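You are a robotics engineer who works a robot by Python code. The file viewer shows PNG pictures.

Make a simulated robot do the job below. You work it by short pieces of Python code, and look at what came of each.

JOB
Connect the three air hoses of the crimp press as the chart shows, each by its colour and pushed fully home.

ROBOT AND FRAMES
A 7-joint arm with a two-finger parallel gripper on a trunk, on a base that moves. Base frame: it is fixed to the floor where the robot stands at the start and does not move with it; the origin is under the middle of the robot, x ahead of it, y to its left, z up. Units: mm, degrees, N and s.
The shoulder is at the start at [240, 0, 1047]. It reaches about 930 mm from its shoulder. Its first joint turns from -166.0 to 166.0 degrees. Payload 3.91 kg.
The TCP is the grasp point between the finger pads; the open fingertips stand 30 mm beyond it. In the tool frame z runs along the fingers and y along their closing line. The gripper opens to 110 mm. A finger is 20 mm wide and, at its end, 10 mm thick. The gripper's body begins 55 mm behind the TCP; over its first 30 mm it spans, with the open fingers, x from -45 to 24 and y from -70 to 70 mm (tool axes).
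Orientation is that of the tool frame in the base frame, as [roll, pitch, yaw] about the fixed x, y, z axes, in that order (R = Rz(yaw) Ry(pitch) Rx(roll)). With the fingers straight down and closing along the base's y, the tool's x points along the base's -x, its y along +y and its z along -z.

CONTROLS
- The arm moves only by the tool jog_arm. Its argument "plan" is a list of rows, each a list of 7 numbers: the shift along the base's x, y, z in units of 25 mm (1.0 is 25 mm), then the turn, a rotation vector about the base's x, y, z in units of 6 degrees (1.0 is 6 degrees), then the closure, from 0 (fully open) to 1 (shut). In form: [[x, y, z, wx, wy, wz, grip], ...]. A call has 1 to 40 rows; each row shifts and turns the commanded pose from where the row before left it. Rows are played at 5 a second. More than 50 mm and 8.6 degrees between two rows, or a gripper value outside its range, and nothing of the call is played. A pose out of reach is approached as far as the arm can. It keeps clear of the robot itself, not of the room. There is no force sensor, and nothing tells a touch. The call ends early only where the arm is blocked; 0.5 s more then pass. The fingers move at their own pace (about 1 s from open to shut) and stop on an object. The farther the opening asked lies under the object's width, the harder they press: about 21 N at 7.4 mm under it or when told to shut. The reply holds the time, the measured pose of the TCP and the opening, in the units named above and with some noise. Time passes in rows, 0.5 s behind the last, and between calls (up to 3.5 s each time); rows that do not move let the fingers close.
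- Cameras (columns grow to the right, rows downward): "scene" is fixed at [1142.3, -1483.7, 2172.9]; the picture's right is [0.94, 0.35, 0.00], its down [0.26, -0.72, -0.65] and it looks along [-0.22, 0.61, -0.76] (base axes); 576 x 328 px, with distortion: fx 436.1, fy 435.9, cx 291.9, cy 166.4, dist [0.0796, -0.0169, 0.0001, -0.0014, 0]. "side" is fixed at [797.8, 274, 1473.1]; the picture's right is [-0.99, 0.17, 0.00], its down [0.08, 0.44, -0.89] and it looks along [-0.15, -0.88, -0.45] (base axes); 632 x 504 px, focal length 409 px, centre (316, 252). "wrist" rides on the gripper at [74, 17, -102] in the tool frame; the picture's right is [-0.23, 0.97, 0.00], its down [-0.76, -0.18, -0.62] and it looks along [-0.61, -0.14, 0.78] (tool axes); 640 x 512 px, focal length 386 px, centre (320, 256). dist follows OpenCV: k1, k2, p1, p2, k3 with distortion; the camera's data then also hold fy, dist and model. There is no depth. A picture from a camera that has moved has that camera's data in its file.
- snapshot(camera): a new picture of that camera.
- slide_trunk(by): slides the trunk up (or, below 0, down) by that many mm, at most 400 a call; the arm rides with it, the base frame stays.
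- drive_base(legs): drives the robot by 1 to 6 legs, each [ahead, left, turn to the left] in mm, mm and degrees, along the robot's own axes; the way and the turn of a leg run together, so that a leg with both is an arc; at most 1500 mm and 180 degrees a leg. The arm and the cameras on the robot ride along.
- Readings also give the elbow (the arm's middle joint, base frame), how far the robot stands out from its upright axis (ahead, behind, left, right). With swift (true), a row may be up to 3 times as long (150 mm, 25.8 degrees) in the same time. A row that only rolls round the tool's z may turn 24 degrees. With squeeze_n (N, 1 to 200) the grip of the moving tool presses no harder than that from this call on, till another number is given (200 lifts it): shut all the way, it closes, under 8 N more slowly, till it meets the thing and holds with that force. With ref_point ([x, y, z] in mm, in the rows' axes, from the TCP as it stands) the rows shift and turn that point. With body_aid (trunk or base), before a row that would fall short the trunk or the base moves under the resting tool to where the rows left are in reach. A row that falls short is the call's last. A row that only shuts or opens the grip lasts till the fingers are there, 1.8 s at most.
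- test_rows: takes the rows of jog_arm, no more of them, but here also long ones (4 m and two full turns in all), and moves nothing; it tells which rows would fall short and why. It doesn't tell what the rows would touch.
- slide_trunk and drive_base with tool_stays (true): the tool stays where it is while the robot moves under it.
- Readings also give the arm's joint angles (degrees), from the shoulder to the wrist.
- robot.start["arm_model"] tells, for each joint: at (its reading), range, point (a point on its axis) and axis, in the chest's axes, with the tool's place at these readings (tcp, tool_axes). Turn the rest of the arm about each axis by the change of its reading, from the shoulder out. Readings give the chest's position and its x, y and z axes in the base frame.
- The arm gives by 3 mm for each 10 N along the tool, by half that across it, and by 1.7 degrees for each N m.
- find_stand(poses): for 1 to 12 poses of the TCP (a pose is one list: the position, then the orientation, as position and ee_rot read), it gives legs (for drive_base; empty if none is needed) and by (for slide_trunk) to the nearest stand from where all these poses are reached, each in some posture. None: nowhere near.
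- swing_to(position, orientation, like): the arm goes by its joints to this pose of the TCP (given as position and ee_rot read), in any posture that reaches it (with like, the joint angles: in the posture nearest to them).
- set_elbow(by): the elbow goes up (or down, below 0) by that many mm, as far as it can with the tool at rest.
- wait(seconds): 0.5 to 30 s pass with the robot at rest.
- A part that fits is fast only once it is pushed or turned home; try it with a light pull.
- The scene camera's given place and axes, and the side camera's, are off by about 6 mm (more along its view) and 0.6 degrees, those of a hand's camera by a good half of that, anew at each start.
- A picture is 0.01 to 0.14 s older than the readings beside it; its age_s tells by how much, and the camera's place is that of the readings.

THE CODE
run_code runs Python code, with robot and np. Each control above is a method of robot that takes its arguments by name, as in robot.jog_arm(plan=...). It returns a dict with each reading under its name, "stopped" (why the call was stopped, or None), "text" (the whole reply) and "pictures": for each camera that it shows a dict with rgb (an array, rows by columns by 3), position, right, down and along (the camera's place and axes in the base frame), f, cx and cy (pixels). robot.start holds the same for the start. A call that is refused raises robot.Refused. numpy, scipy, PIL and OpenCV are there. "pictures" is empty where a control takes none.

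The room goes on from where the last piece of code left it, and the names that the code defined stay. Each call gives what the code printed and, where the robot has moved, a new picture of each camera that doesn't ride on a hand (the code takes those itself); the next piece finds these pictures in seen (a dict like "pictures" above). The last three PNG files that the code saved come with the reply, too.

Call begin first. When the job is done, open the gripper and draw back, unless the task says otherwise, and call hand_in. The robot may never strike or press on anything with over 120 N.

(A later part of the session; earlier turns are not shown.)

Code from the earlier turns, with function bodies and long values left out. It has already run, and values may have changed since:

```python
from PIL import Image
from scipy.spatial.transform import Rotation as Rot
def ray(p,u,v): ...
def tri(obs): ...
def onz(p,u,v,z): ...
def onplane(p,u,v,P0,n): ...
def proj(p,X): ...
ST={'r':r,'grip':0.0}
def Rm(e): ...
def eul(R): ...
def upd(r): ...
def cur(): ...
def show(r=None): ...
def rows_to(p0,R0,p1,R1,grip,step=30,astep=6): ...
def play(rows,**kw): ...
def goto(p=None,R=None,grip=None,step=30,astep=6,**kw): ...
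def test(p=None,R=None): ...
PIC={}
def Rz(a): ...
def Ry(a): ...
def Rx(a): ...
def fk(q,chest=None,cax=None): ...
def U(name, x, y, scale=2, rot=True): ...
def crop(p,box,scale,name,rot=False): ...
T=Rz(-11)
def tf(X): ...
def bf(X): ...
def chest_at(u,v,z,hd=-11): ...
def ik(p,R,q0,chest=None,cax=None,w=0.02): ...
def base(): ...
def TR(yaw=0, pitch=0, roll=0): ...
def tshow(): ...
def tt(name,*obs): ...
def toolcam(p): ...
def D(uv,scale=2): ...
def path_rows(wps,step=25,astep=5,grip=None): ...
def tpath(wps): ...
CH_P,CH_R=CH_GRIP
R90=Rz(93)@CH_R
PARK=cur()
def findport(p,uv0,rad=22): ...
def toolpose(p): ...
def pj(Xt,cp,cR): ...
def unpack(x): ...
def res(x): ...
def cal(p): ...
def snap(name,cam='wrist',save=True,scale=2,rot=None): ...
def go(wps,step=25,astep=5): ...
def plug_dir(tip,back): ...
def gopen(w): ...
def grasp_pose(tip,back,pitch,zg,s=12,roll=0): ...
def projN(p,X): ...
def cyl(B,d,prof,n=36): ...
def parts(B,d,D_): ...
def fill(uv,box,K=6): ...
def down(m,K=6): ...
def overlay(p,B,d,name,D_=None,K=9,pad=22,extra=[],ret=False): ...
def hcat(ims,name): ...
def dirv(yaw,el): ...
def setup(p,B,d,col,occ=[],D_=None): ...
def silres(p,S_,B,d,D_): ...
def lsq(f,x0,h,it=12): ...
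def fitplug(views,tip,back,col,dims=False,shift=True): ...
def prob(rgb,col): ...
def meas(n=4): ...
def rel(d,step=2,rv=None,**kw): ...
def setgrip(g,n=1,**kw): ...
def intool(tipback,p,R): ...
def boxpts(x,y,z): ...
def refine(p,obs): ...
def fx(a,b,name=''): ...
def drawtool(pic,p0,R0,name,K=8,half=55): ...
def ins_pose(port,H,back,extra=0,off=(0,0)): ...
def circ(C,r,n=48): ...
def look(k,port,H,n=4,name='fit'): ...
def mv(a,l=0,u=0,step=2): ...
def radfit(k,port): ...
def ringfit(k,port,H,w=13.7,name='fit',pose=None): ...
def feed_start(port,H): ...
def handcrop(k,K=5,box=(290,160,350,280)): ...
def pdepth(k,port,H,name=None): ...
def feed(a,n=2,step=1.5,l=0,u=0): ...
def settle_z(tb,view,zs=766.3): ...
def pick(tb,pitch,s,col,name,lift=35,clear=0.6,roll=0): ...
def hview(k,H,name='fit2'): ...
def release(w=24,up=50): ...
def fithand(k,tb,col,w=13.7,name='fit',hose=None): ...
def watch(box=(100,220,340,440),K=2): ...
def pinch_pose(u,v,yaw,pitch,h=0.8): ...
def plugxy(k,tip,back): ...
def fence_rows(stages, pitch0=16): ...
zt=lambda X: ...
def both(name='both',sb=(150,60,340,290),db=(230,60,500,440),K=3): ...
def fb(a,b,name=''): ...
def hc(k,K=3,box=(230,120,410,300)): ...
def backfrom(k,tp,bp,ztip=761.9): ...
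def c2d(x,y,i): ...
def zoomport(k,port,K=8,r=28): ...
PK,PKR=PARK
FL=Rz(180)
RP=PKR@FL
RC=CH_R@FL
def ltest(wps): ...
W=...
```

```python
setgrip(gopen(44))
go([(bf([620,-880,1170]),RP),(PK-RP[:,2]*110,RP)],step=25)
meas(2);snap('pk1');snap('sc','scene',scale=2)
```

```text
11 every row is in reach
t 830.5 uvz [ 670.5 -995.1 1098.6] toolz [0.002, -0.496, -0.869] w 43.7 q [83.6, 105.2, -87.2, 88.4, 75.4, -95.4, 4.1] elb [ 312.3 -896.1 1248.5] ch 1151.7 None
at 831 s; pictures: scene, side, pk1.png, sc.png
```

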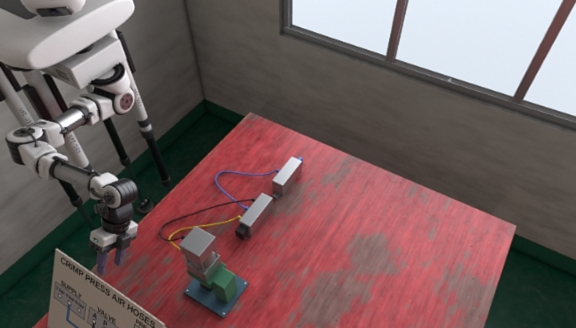

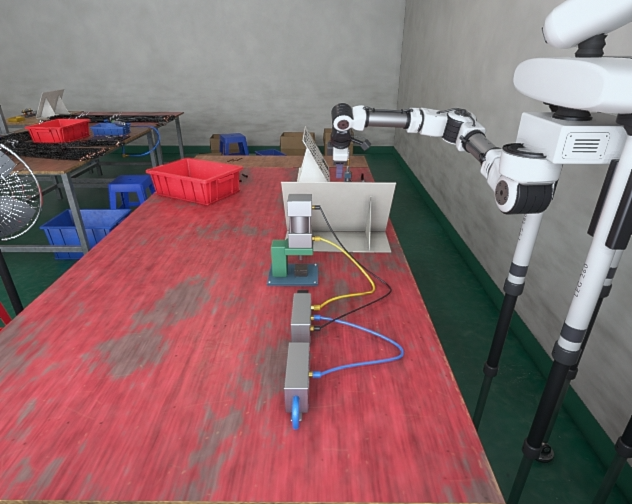

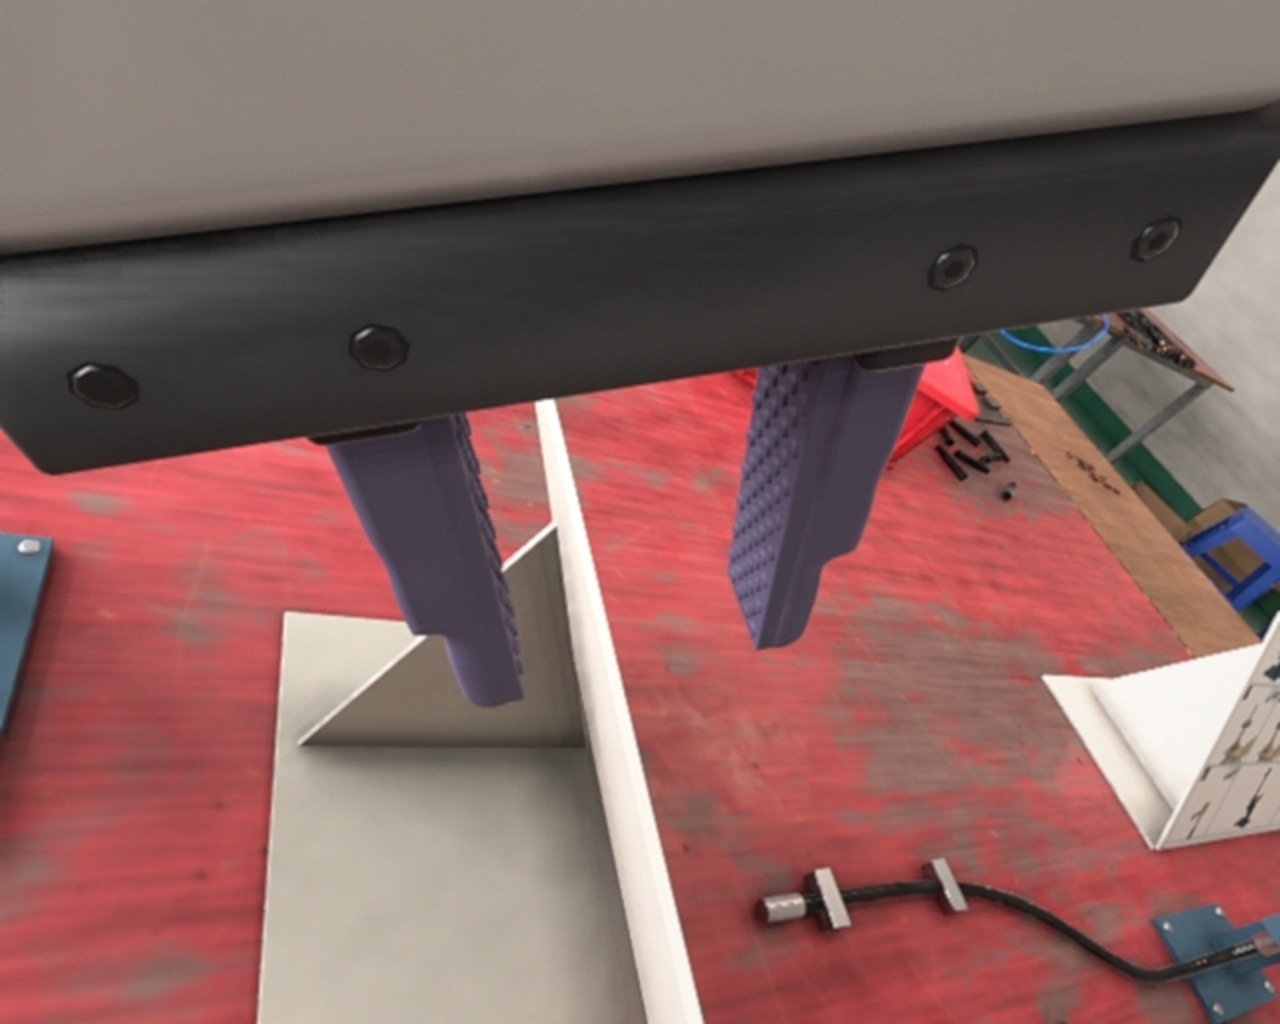

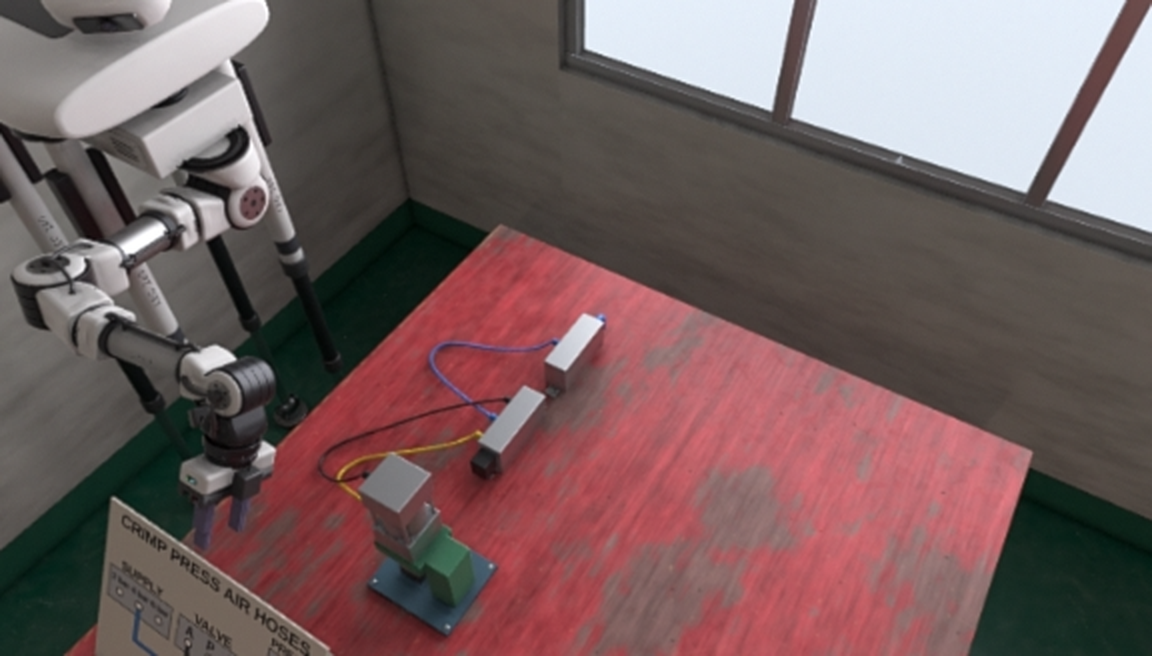

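```python
for nm,px,z in [('cable end',(762,910),775),('clamp1',(840,928),785),('clamp2',(960,910),785),('cable low',(1150,975),770),('plate',(1212,1020),762),('plate rear corner',(286,612),762),('gusset tip',(300,744),762),('gusset root',(583,747),762)]:
    print(nm,tf(onz(*U('pk1',*px),z)))
print('gusset top',[tf(onz(*U('pk1',555,524),z)) for z in(940,960,980)])
goto(PK-RP[:,2]*35,RP,step=12);t,_=meas(3);err=tf(PK-RP[:,2]*35-t);print(err)
rel(tf(RP[:,2]*35)+err*0.5,step=6);t,Rg=meas(3);print(tf(t),tf(PK));snap('pk2')
```

```text
cable end [  681.7 -1273.9   775. ]
clamp1 [  663.  -1321.9   785. ]
clamp2 [  660.9 -1439.1   785. ]
cable low [  594.8 -1646.    770. ]
plate [  555. -1710.   762.]
plate rear corner [ 881.4 -998.   762. ]
gusset tip [  797.6 -1008.3   762. ]
gusset root [  794.7 -1180.3   762. ]
gusset top [array([  820.4, -1082.6,   940. ]), array([  801.7, -1069.9,   960. ]), array([  783. , -1057.1,   980. ])]
[ 0.1  0.9 -0.2]
[  671.2 -1049.7  1001.2] [  670.3 -1049.6  1002.4]
at 836 s; pictures: scene, side, pk2.png
```

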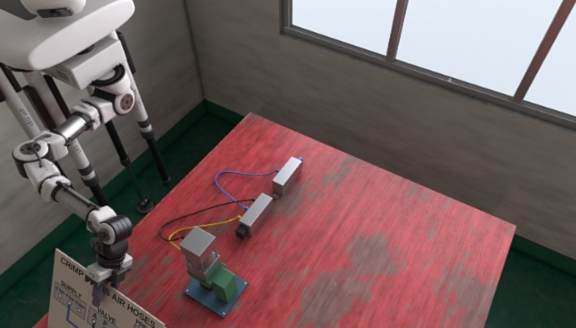

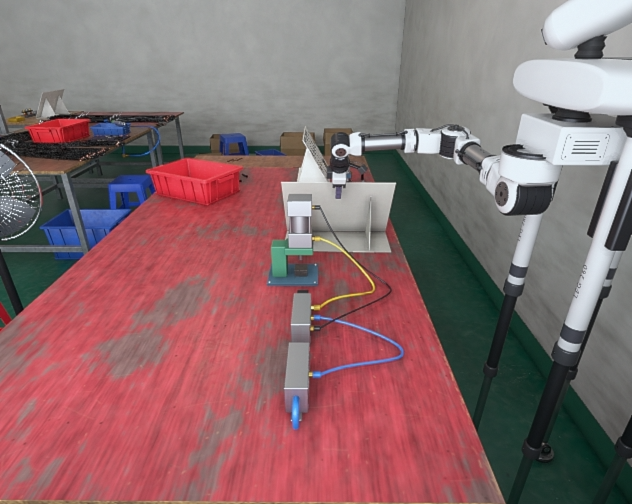

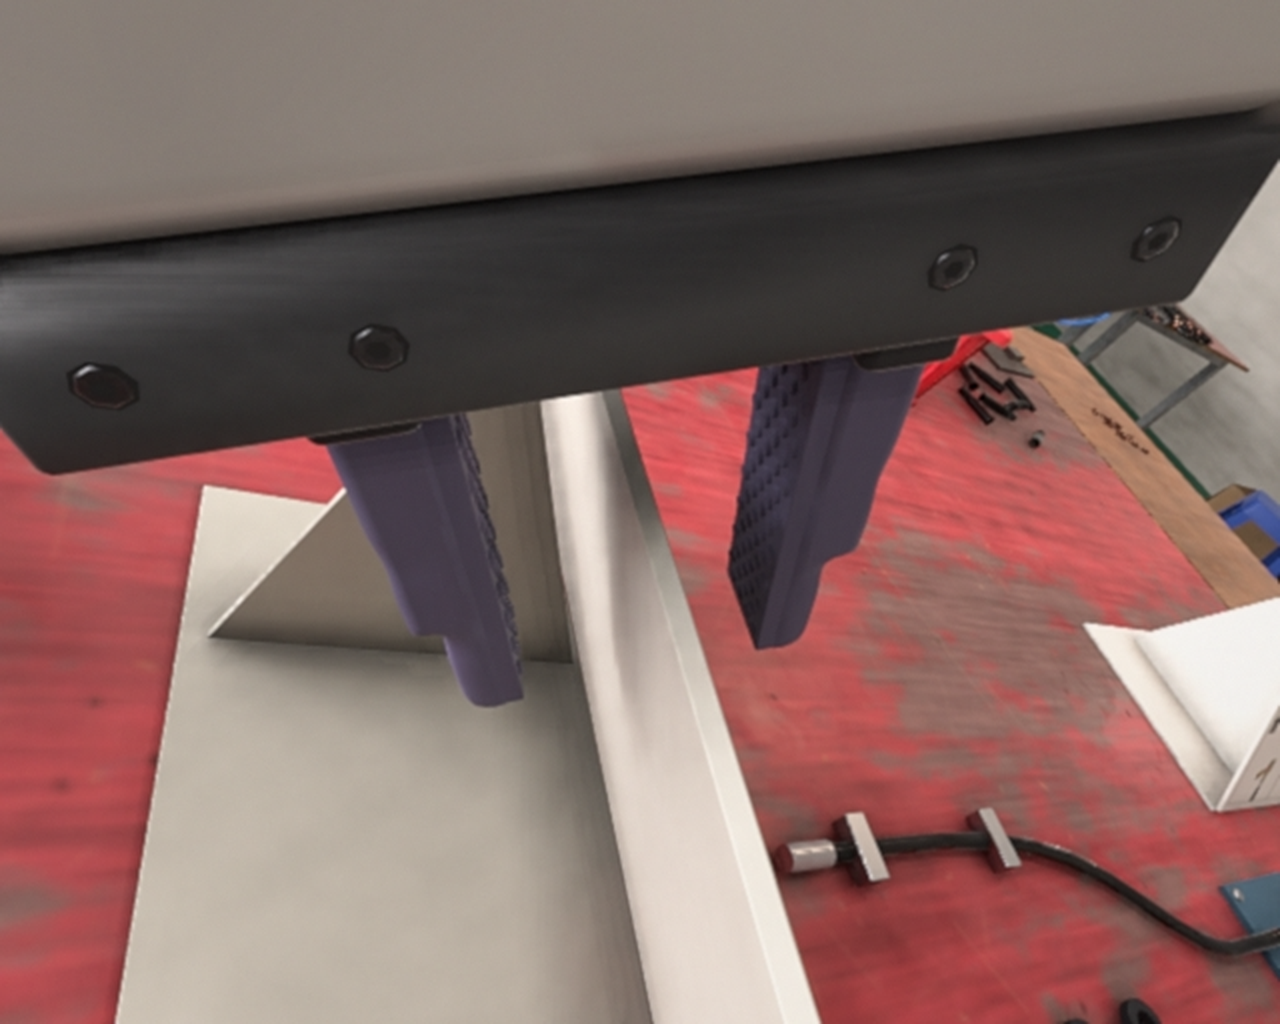

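```python
setgrip(gopen(20));setgrip(gopen(10));setgrip(1.0);t,Rg=meas(4);tshow();GRIP0=(t,Rg);snap('pk3',save=False)
rel([0,0,35],step=5);meas(2);tshow();snap('pk4',save=False)
Image.fromarray(np.hstack([np.rot90(PIC[k]['rgb'],2) for k in('pk3','pk4')])).save('pk.png')
```

```text
t 840.1 uvz [  671.3 -1049.5  1001. ] toolz [-0.001, -0.502, -0.865] w 2.8 q [83.4, 98.5, -95.1, 82.7, 69.1, -86.1, 1.4] elb [ 312.9 -902.3 1197.8] ch 1147.4 None
t 842.4 uvz [  670.1 -1049.8  1037.2] toolz [-0.004, -0.503, -0.864] w 2.8 q [83.5, 100.6, -92.5, 82.0, 70.6, -88.7, -0.4] elb [ 311.  -899.3 1217.3] ch 1147.4 None
at 842 s; pictures: scene, side, pk.png
```

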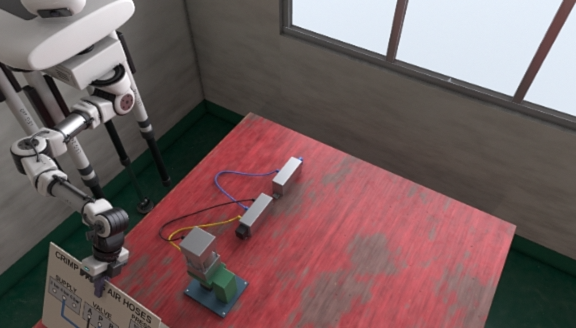

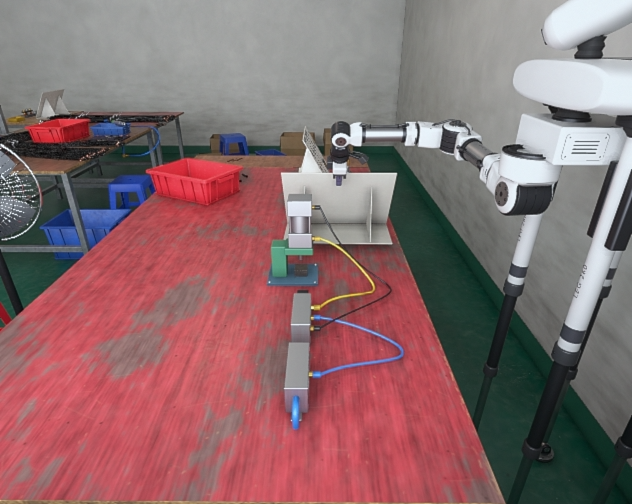

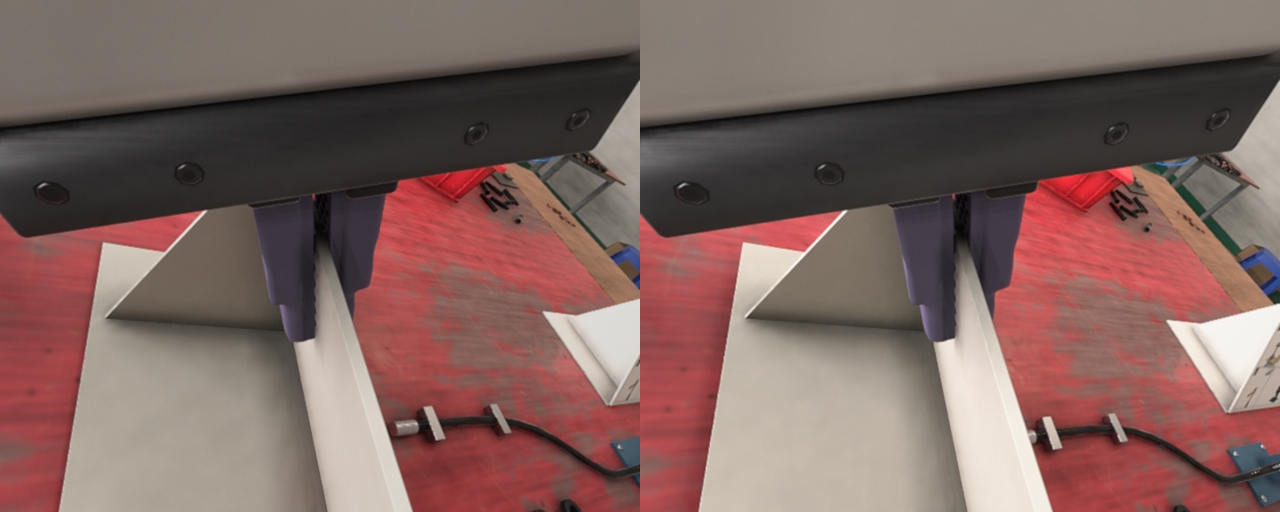

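```python
go([(bf([470,-1060,1046]),RP)],step=15)
Rmid=Rz(-46.5)@RP
go([(bf([460,-1060,1046]),Rmid)],step=15,astep=3)
snap('pk5')
```

```text
5 every row is in reach
t 845.7 uvz [  469.4 -1058.8  1045.6] toolz [-0.003, -0.502, -0.865] w 2.8 q [115.8, 101.9, -87.9, 110.0, 72.0, -85.6, -3.4] elb [ 114.1 -886.7 1228.9] ch 1154.0 None
6 every row is in reach
t 849.2 uvz [  461.4 -1062.   1045.3] toolz [-0.36, -0.338, -0.869] w 2.8 q [104.2, 105.4, -93.8, 95.8, 81.2, -102.7, 35.7] elb [ 186.  -899.2 1246.6] ch 1153.8 None
at 849 s; pictures: scene, side, pk5.png
```

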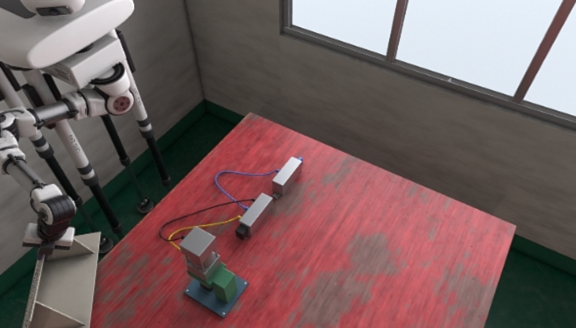

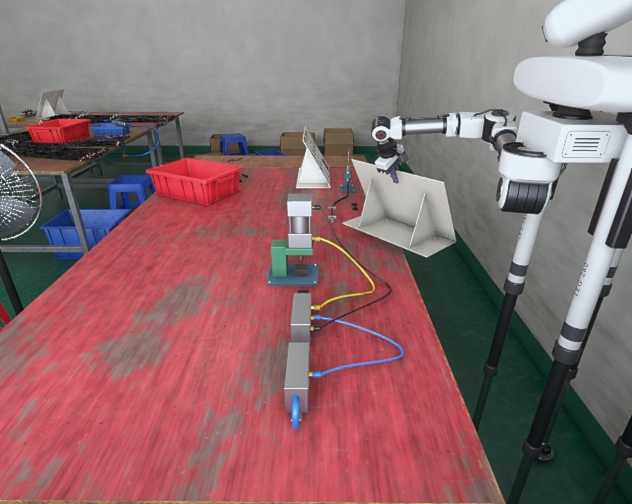

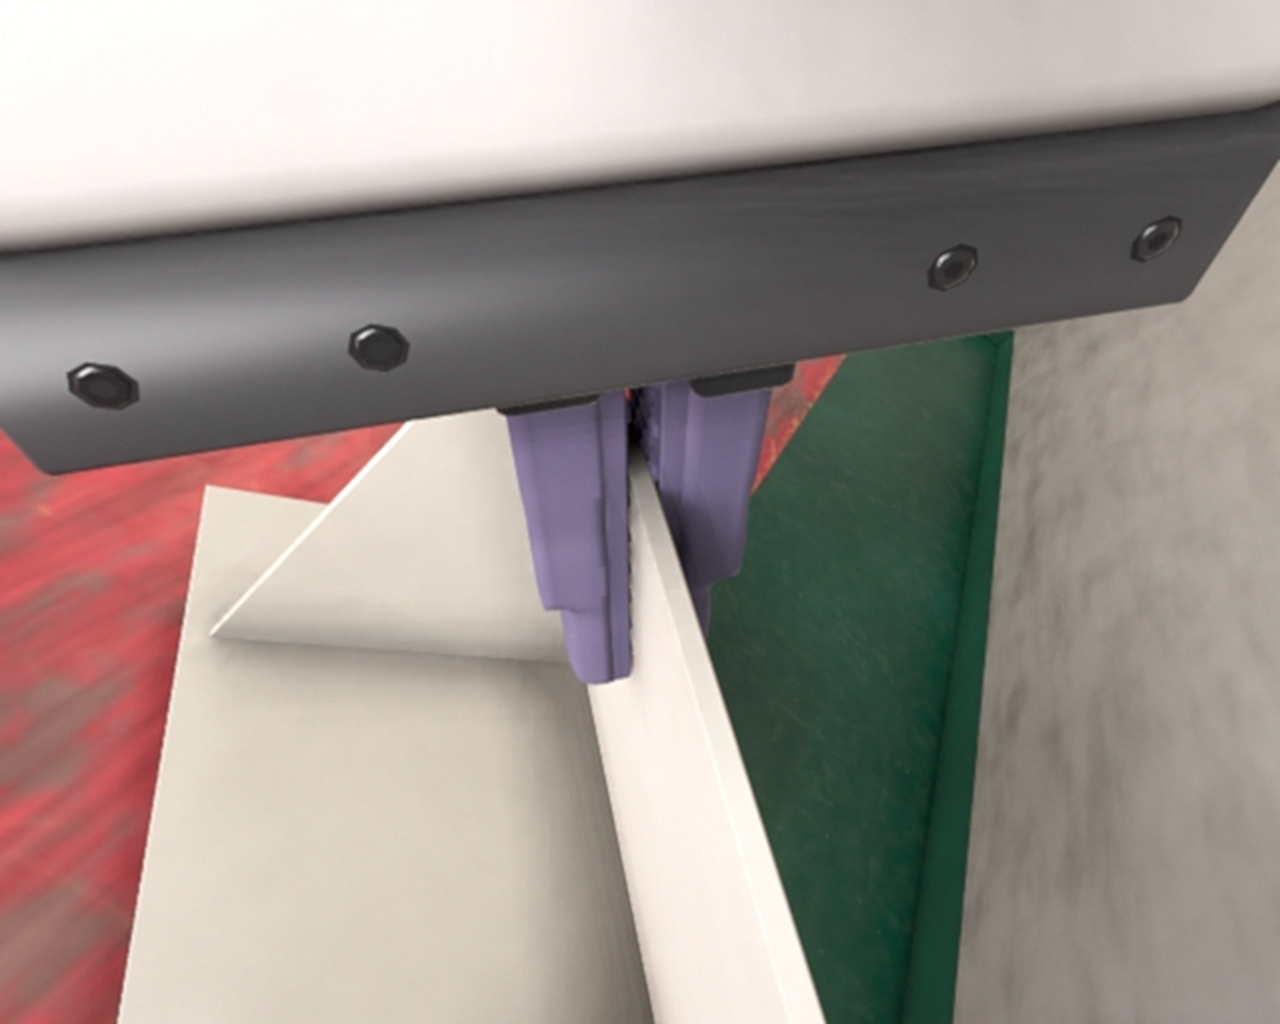

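```python
go([(bf([445,-1040,1046]),RC)],step=15,astep=3)
go([(bf([430,-900,1035]),RC),(bf([430,-675,1020]),RC)],step=15,astep=3)
meas(2);snap('pk6');both('b1',sb=(40,100,320,328),db=(230,150,500,440))
```

```text
6 every row is in reach
t 852.9 uvz [  445.3 -1040.3  1046.9] toolz [-0.498, 0.024, -0.867] w 2.8 q [98.8, 108.5, -100.8, 83.0, 101.4, -110.9, 73.8] elb [ 218.6 -897.6 1261.4] ch 1153.1 None
10 every row is in reach
t 858.5 uvz [ 430.2 -674.5 1018. ] toolz [-0.499, 0.027, -0.866] w 2.8 q [93.7, 111.1, -89.1, 137.8, 126.2, -96.7, 134.2] elb [ 249.6 -892.2 1279.1] ch 1149.7 None
at 859 s; pictures: scene, side, pk6.png, b1.png
```

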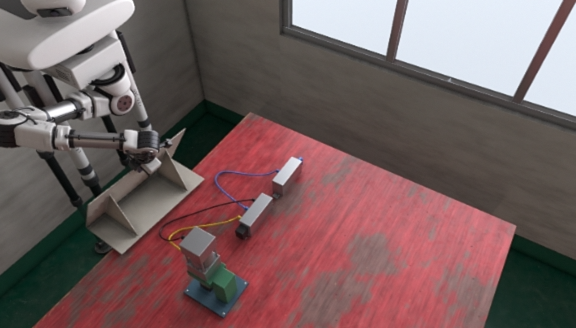

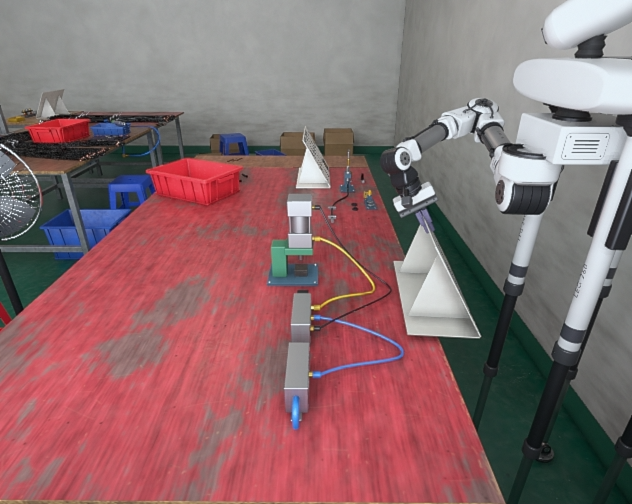

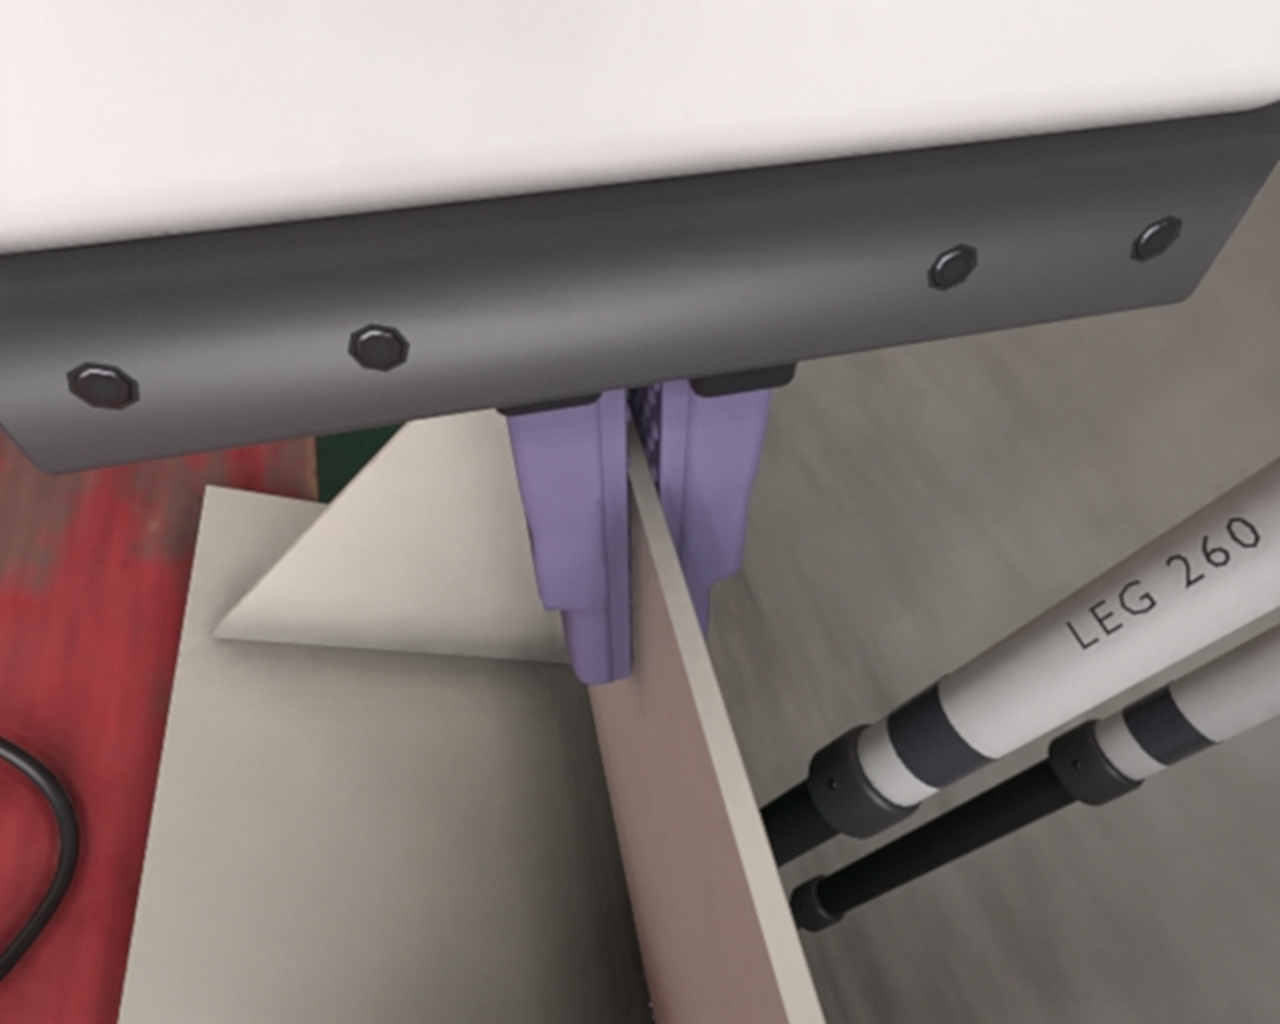

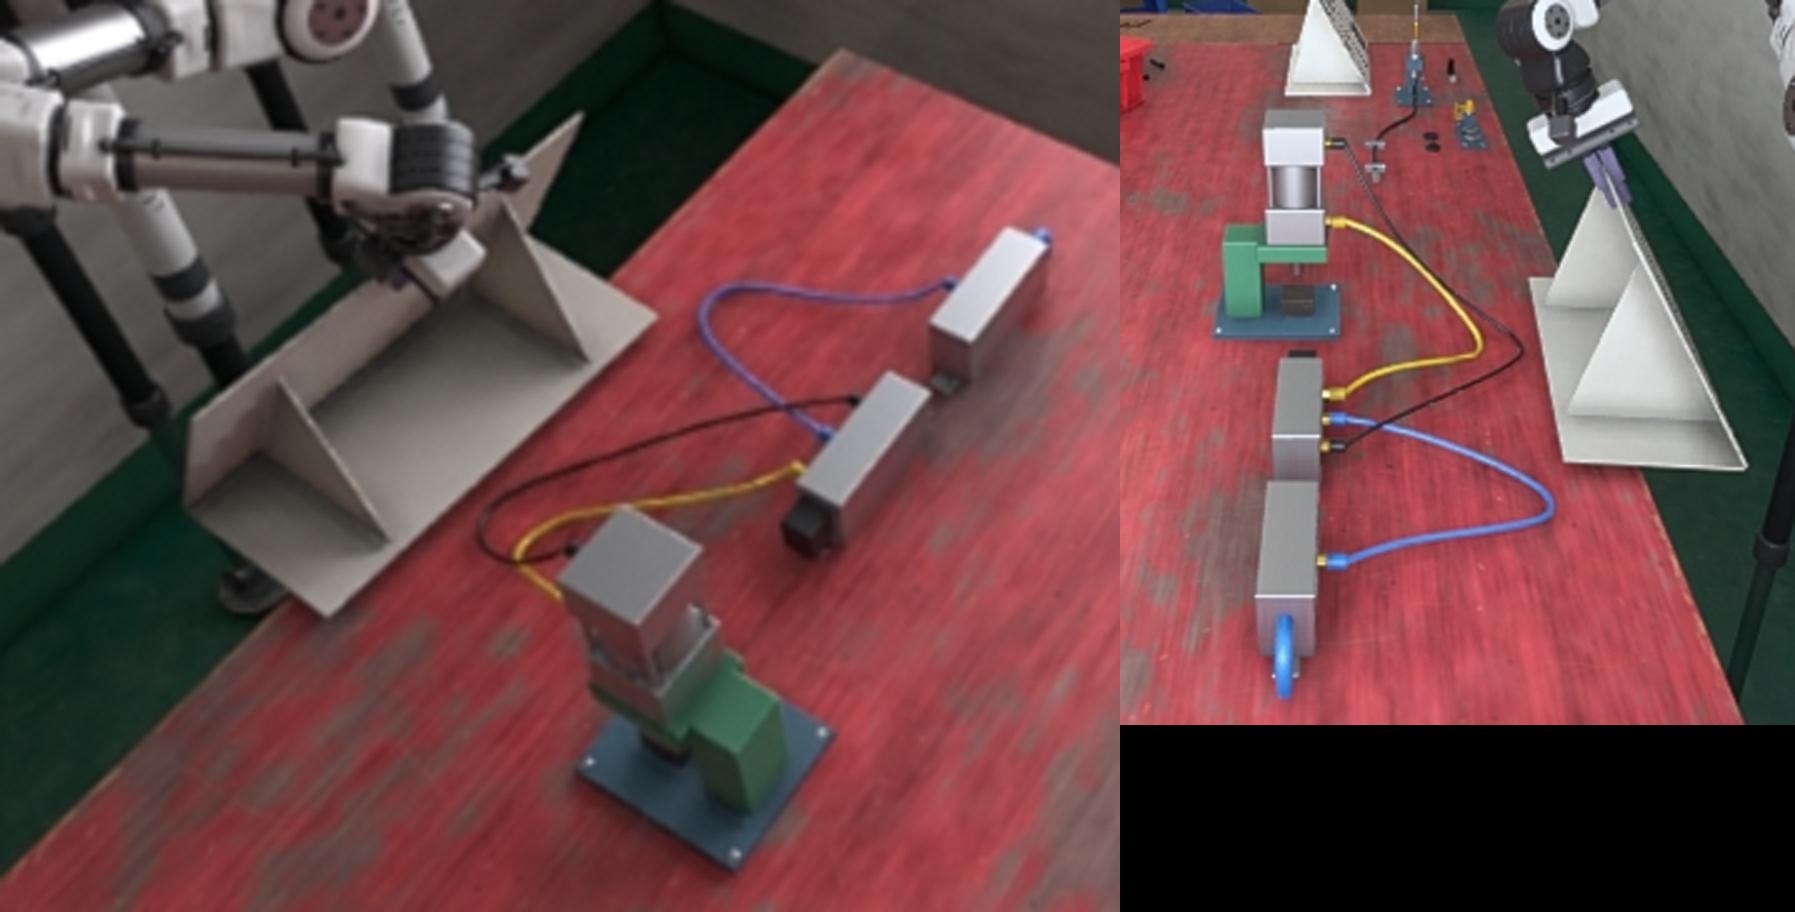

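```python
def chart_pts(t=None,R=None):
    if t is None: t,R=meas(2)
    t0,R0=GRIP0;out={}
    for k,p in dict(rearR=(881.4,-998,759.3),rearL=(456,-998,759.3),frontR=(881.4,-1187,759.3),frontL=(456,-1187,759.3),gR=(797.6,-1008,762),gL=(541,-1008,762)).items():
        out[k]=tf(t+R@(R0.T@(bf(p)-t0)))
    return out
def cshow():
    t,R=meas(3);c=chart_pts(t,R);print('tcp',np.round(tf(t),1),{k:np.round(v,1).tolist() for k,v in c.items()},'w',ST['r']['width'],'q',np.round(ST['r']['joint angles']).tolist());return c
c=cshow()
rel([4,0,-9],step=3,rv=[0,1.0,0]);c=cshow()
```

```text
tcp [ 430.4 -674.6 1018. ] {'rearR': [471.6, -887.1, 776.4], 'rearL': [493.1, -462.2, 776.4], 'frontR': [282.8, -877.5, 776.0], 'frontL': [304.4, -452.7, 776.0], 'gR': [465.9, -802.9, 779.0], 'gL': [478.8, -546.6, 779.0]} w 2.8 q [94.0, 111.0, -89.0, 138.0, 126.0, -97.0, 134.0]
tcp [ 433.4 -675.  1010.3] {'rearR': [470.2, -886.4, 767.0], 'rearL': [492.0, -461.5, 768.6], 'frontR': [281.5, -876.7, 770.1], 'frontL': [303.3, -451.9, 771.6], 'gR': [464.6, -802.2, 770.2], 'gL': [477.7, -545.9, 771.1]} w 2.8 q [92.0, 110.0, -92.0, 137.0, 125.0, -97.0, 134.0]
at 862 s; pictures: scene, side
```

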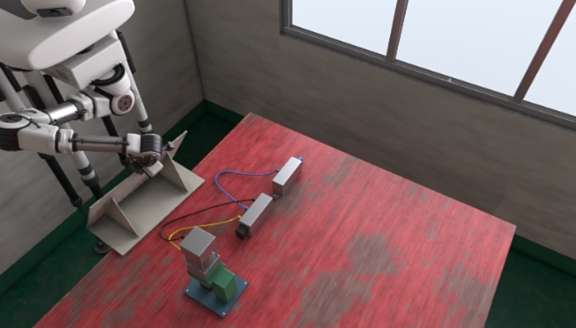

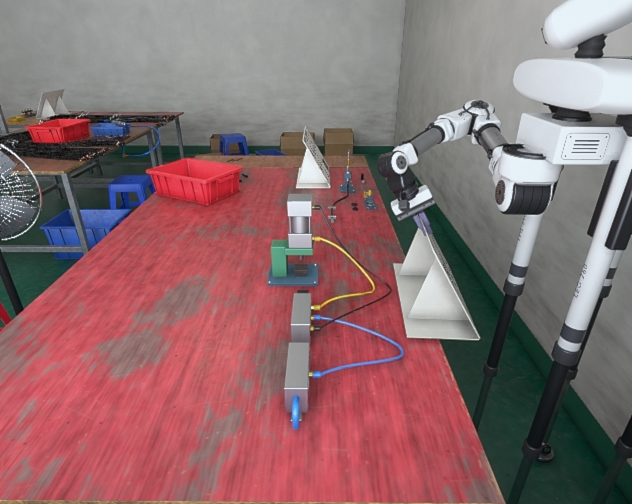

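```python
rel([0,0,-5],step=2.5,rv=[-0.2,0,0]);c=cshow()
dz=759.3-0.7-(c['rearR'][2]+c['rearL'][2])/2
rel([0,0,dz],step=1.5);c=cshow();snap('ck0',save=False)
rel([45,0,0],step=4);c=cshow();snap('ck1')
both('b1',sb=(100,140,320,300),db=(270,180,470,400))
```

```text
tcp [ 435.7 -675.2 1005.2] {'rearR': [472.8, -886.5, 761.9], 'rearL': [494.3, -461.7, 763.4], 'frontR': [284.1, -877.0, 764.9], 'frontL': [305.6, -452.1, 766.4], 'gR': [467.1, -802.4, 765.1], 'gL': [480.1, -546.1, 766.0]} w 2.8 q [92.0, 110.0, -92.0, 137.0, 125.0, -96.0, 134.0]
tcp [ 435.2 -675.2 1002.4] {'rearR': [472.3, -887.1, 759.6], 'rearL': [494.6, -462.3, 760.4], 'frontR': [283.6, -877.2, 762.2], 'frontL': [305.9, -452.4, 763.0], 'gR': [466.7, -802.9, 762.6], 'gL': [480.2, -546.6, 763.1]} w 2.8 q [92.0, 110.0, -92.0, 137.0, 124.0, -96.0, 135.0]
tcp [ 476.5 -674.1 1004.2] {'rearR': [507.5, -885.9, 760.5], 'rearL': [528.4, -461.0, 760.6], 'frontR': [318.9, -876.6, 768.4], 'frontL': [339.8, -451.7, 768.6], 'gR': [501.8, -801.7, 763.6], 'gL': [514.3, -545.4, 763.7]} w 2.8 q [84.0, 109.0, -95.0, 129.0, 125.0, -98.0, 134.0]
at 870 s; pictures: scene, side, ck1.png, b1.png
```

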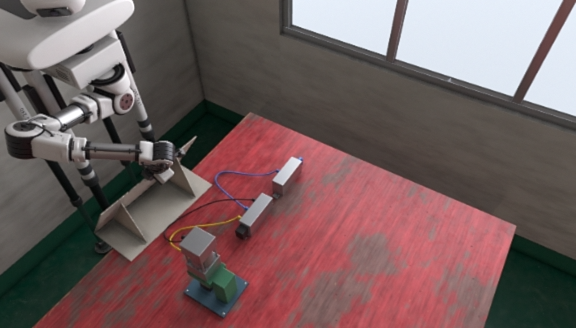

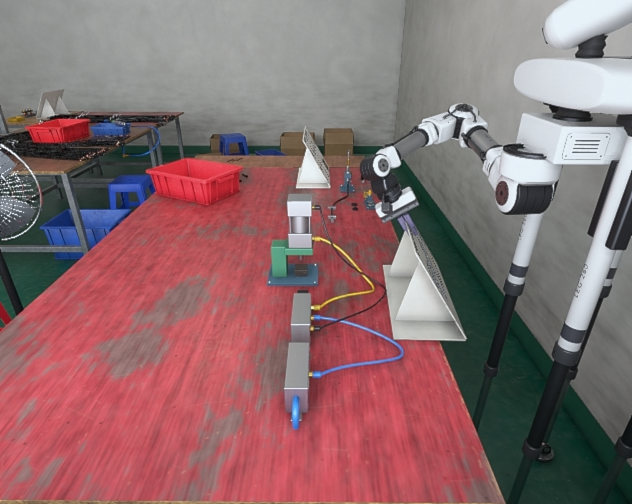

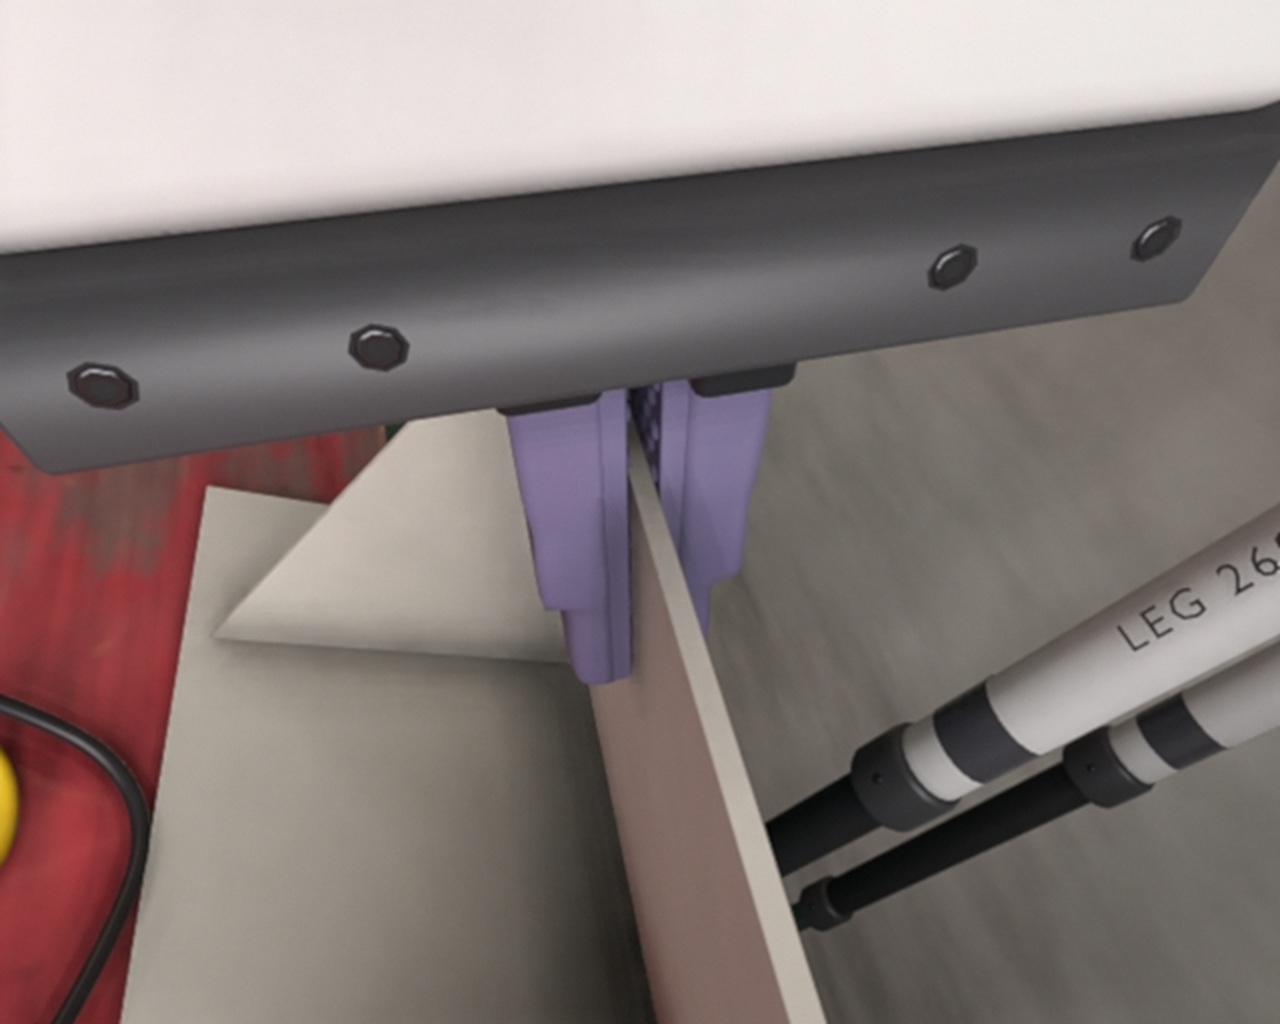

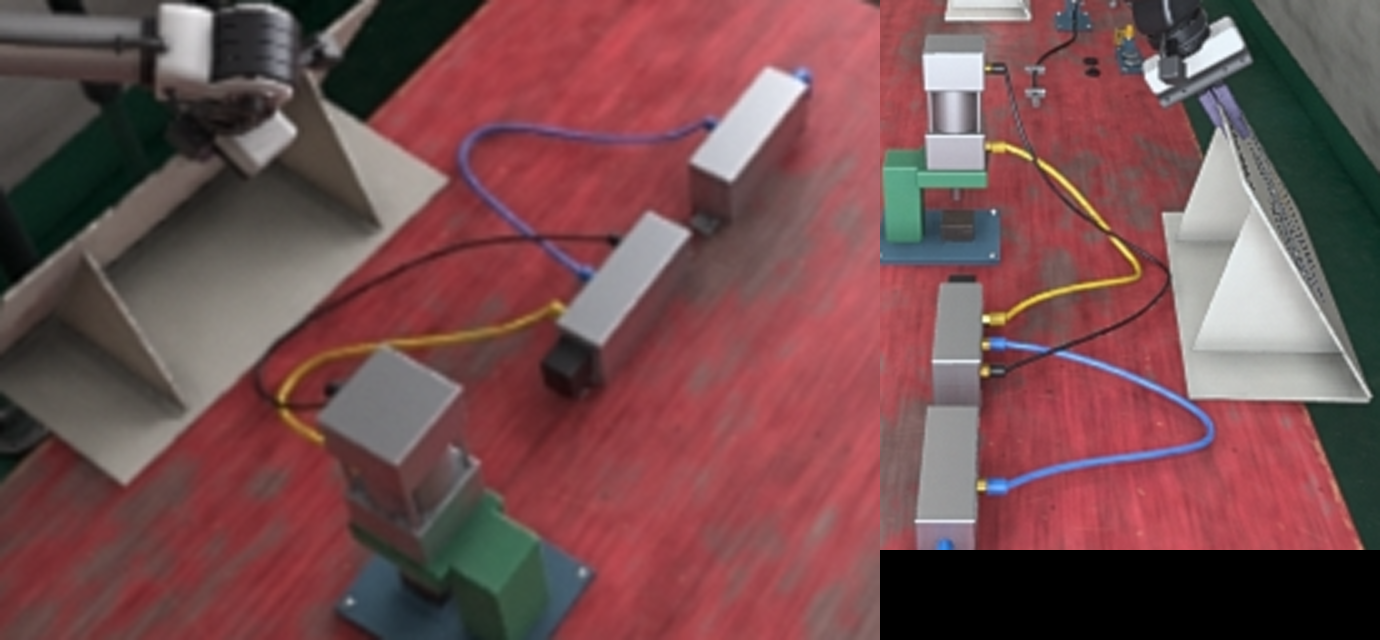

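```python
def chartR(yaw,tilt=1.0):
    # yaw of chart normal in table frame; tilt: rear edge down
    t0,R0=GRIP0
    return T@Rz(yaw)@Ry(tilt)@Rz(-90)@T.T@R0
print(np.round(Rot.from_matrix(chartR(-3,0)@RC.T).as_rotvec(degrees=True),2))
rel([0,0,4],step=2);c=cshow()
n=dirv(30,0);tv=dirv(120,0);Q=np.array([505,-752,0.]);P0=Q-n*(52+15-4)+tv*42+[0,0,1010];print(P0)
go([(bf([425,-690,1010]),chartR(0)),(bf([415,-720,1010]),chartR(15)),(bf(P0),chartR(30))],step=10,astep=2.5)
c=cshow();snap('ck2');both('b1',sb=(100,140,320,300),db=(270,180,470,400))
```

```text
[ 0.   0.1 -0.2]
tcp [ 478.6 -675.6 1004.7] {'rearR': [513.7, -888.6, 762.6], 'rearL': [536.0, -463.8, 761.2], 'frontR': [325.0, -878.7, 766.8], 'frontL': [347.3, -453.9, 765.4], 'gR': [508.1, -804.4, 765.3], 'gL': [521.6, -548.2, 764.4]} w 2.8 q [85.0, 109.0, -94.0, 129.0, 125.0, -98.0, 134.0]
[ 429.4 -747.1 1010. ]
6 every row is in reach
t 876.0 uvz [ 430.2 -745.9 1012. ] toolz [-0.448, -0.249, -0.859] w 2.8 q [96.6, 108.4, -89.8, 138.6, 108.6, -106.6, 101.3] elb [ 233.1 -897.5 1263.1] ch 1150.8 None
tcp [ 430.1 -745.8 1012.1] {'rearR': [576.2, -902.5, 768.5], 'rearL': [364.2, -533.7, 771.0], 'frontR': [412.4, -996.7, 770.8], 'frontL': [200.4, -627.9, 773.3], 'gR': [525.8, -834.8, 771.8], 'gL': [397.9, -612.4, 773.3]} w 2.8 q [97.0, 108.0, -90.0, 139.0, 109.0, -107.0, 101.0]
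at 877 s; pictures: scene, side, ck2.png, b1.png
```

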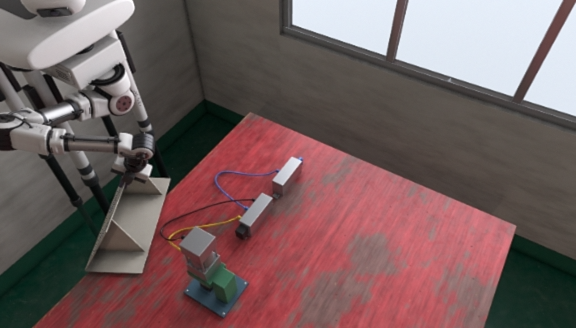

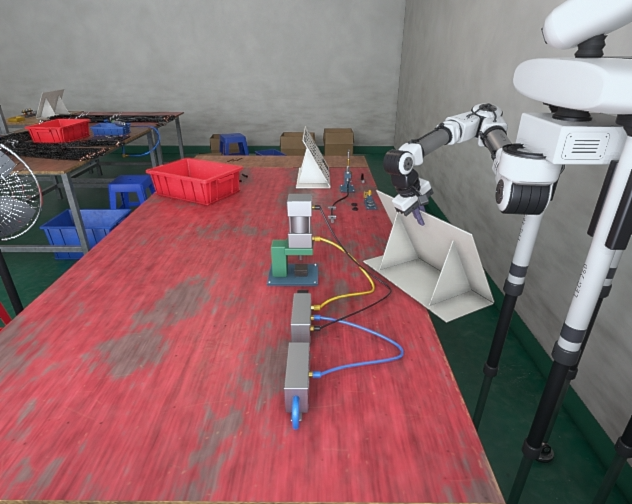

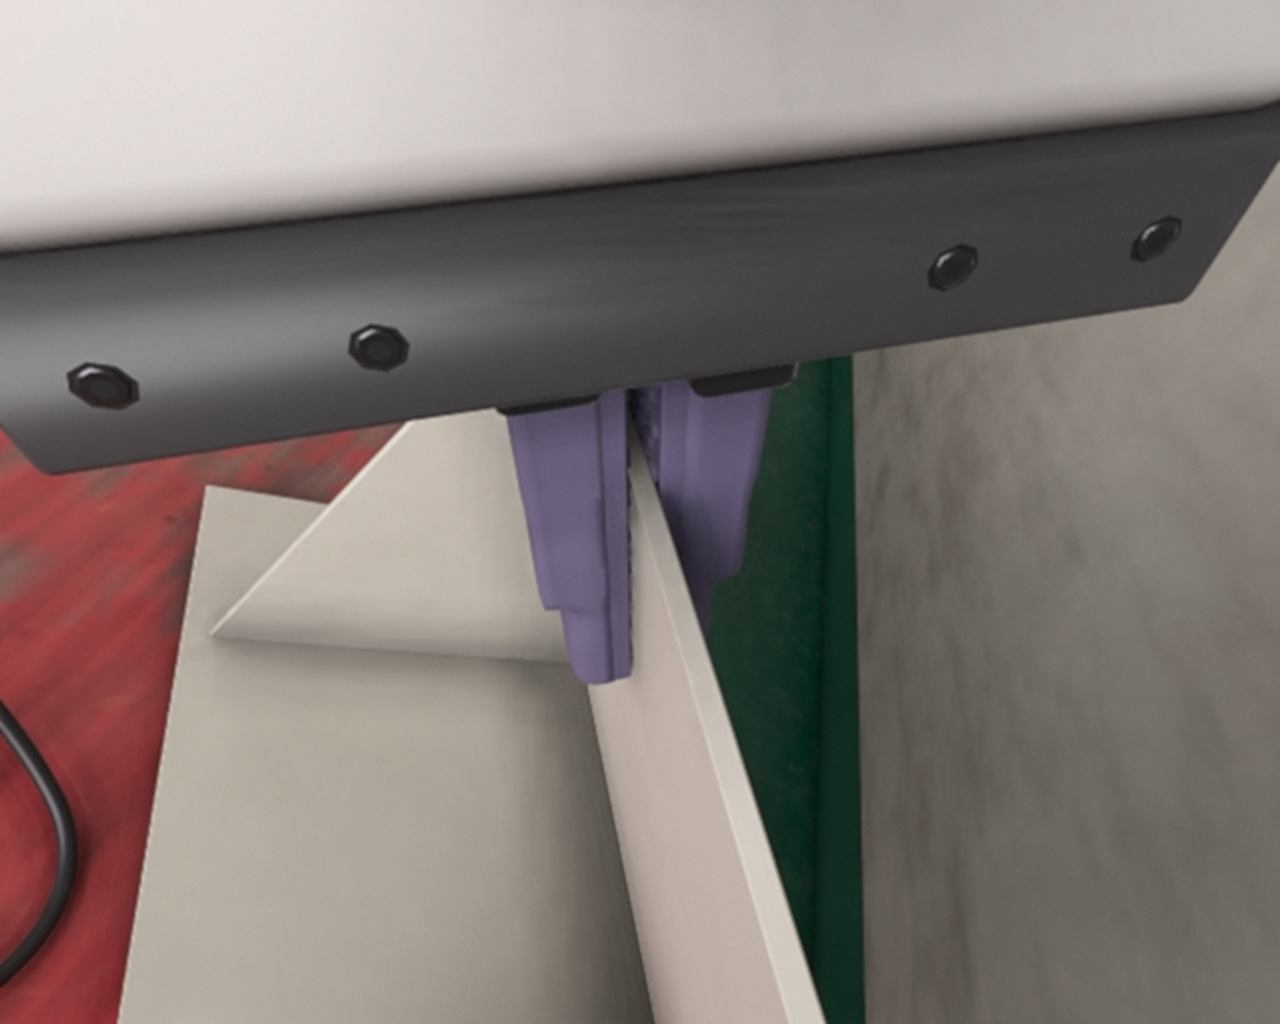

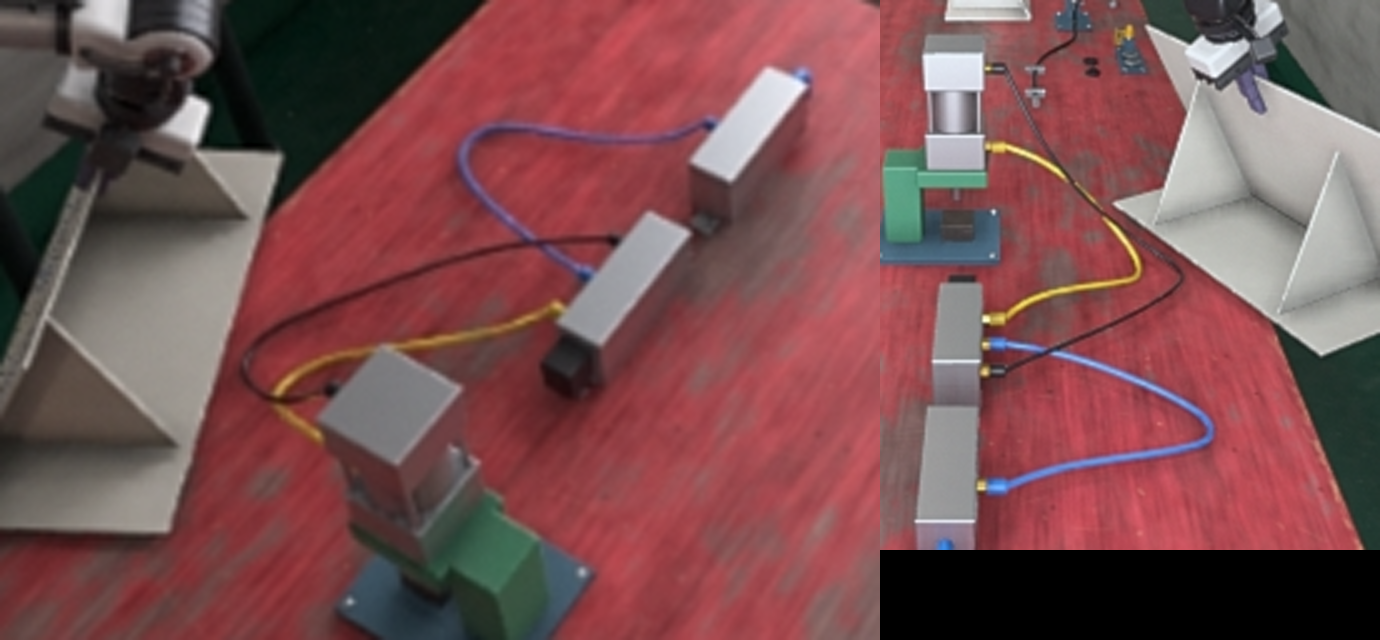

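```python
rel([0,0,-5],step=2.5,rv=n*-0.3);c=cshow()
dz=760.2-(c['rearR'][2]*0.6+c['rearL'][2]*0.4)
rel([0,0,dz],step=1.5);c=cshow()
rel(n*45,step=5);c=cshow();snap('ck3')
both('b1',sb=(100,140,320,300),db=(270,180,470,400))
```

```text
tcp [ 430.2 -745.  1006.1] {'rearR': [578.4, -901.5, 763.6], 'rearL': [364.4, -533.8, 764.2], 'frontR': [415.0, -996.5, 765.3], 'frontL': [201.1, -628.9, 765.8], 'gR': [527.6, -834.1, 766.5], 'gL': [398.5, -612.3, 766.9]} w 2.8 q [96.0, 108.0, -91.0, 139.0, 107.0, -106.0, 102.0]
tcp [ 431.4 -745.  1003.6] {'rearR': [579.5, -901.3, 761.1], 'rearL': [365.6, -533.6, 761.8], 'frontR': [416.2, -996.4, 762.7], 'frontL': [202.2, -628.7, 763.5], 'gR': [528.8, -833.9, 764.0], 'gL': [399.7, -612.1, 764.5]} w 2.8 q [96.0, 108.0, -91.0, 139.0, 107.0, -106.0, 102.0]
tcp [ 468.1 -721.8 1003.2] {'rearR': [614.1, -879.7, 760.4], 'rearL': [399.5, -512.4, 760.5], 'frontR': [451.0, -975.1, 764.4], 'frontL': [236.4, -607.8, 764.5], 'gR': [563.3, -812.4, 763.4], 'gL': [433.8, -590.8, 763.4]} w 2.8 q [87.0, 108.0, -92.0, 134.0, 110.0, -106.0, 106.0]
at 884 s; pictures: scene, side, ck3.png, b1.png
```

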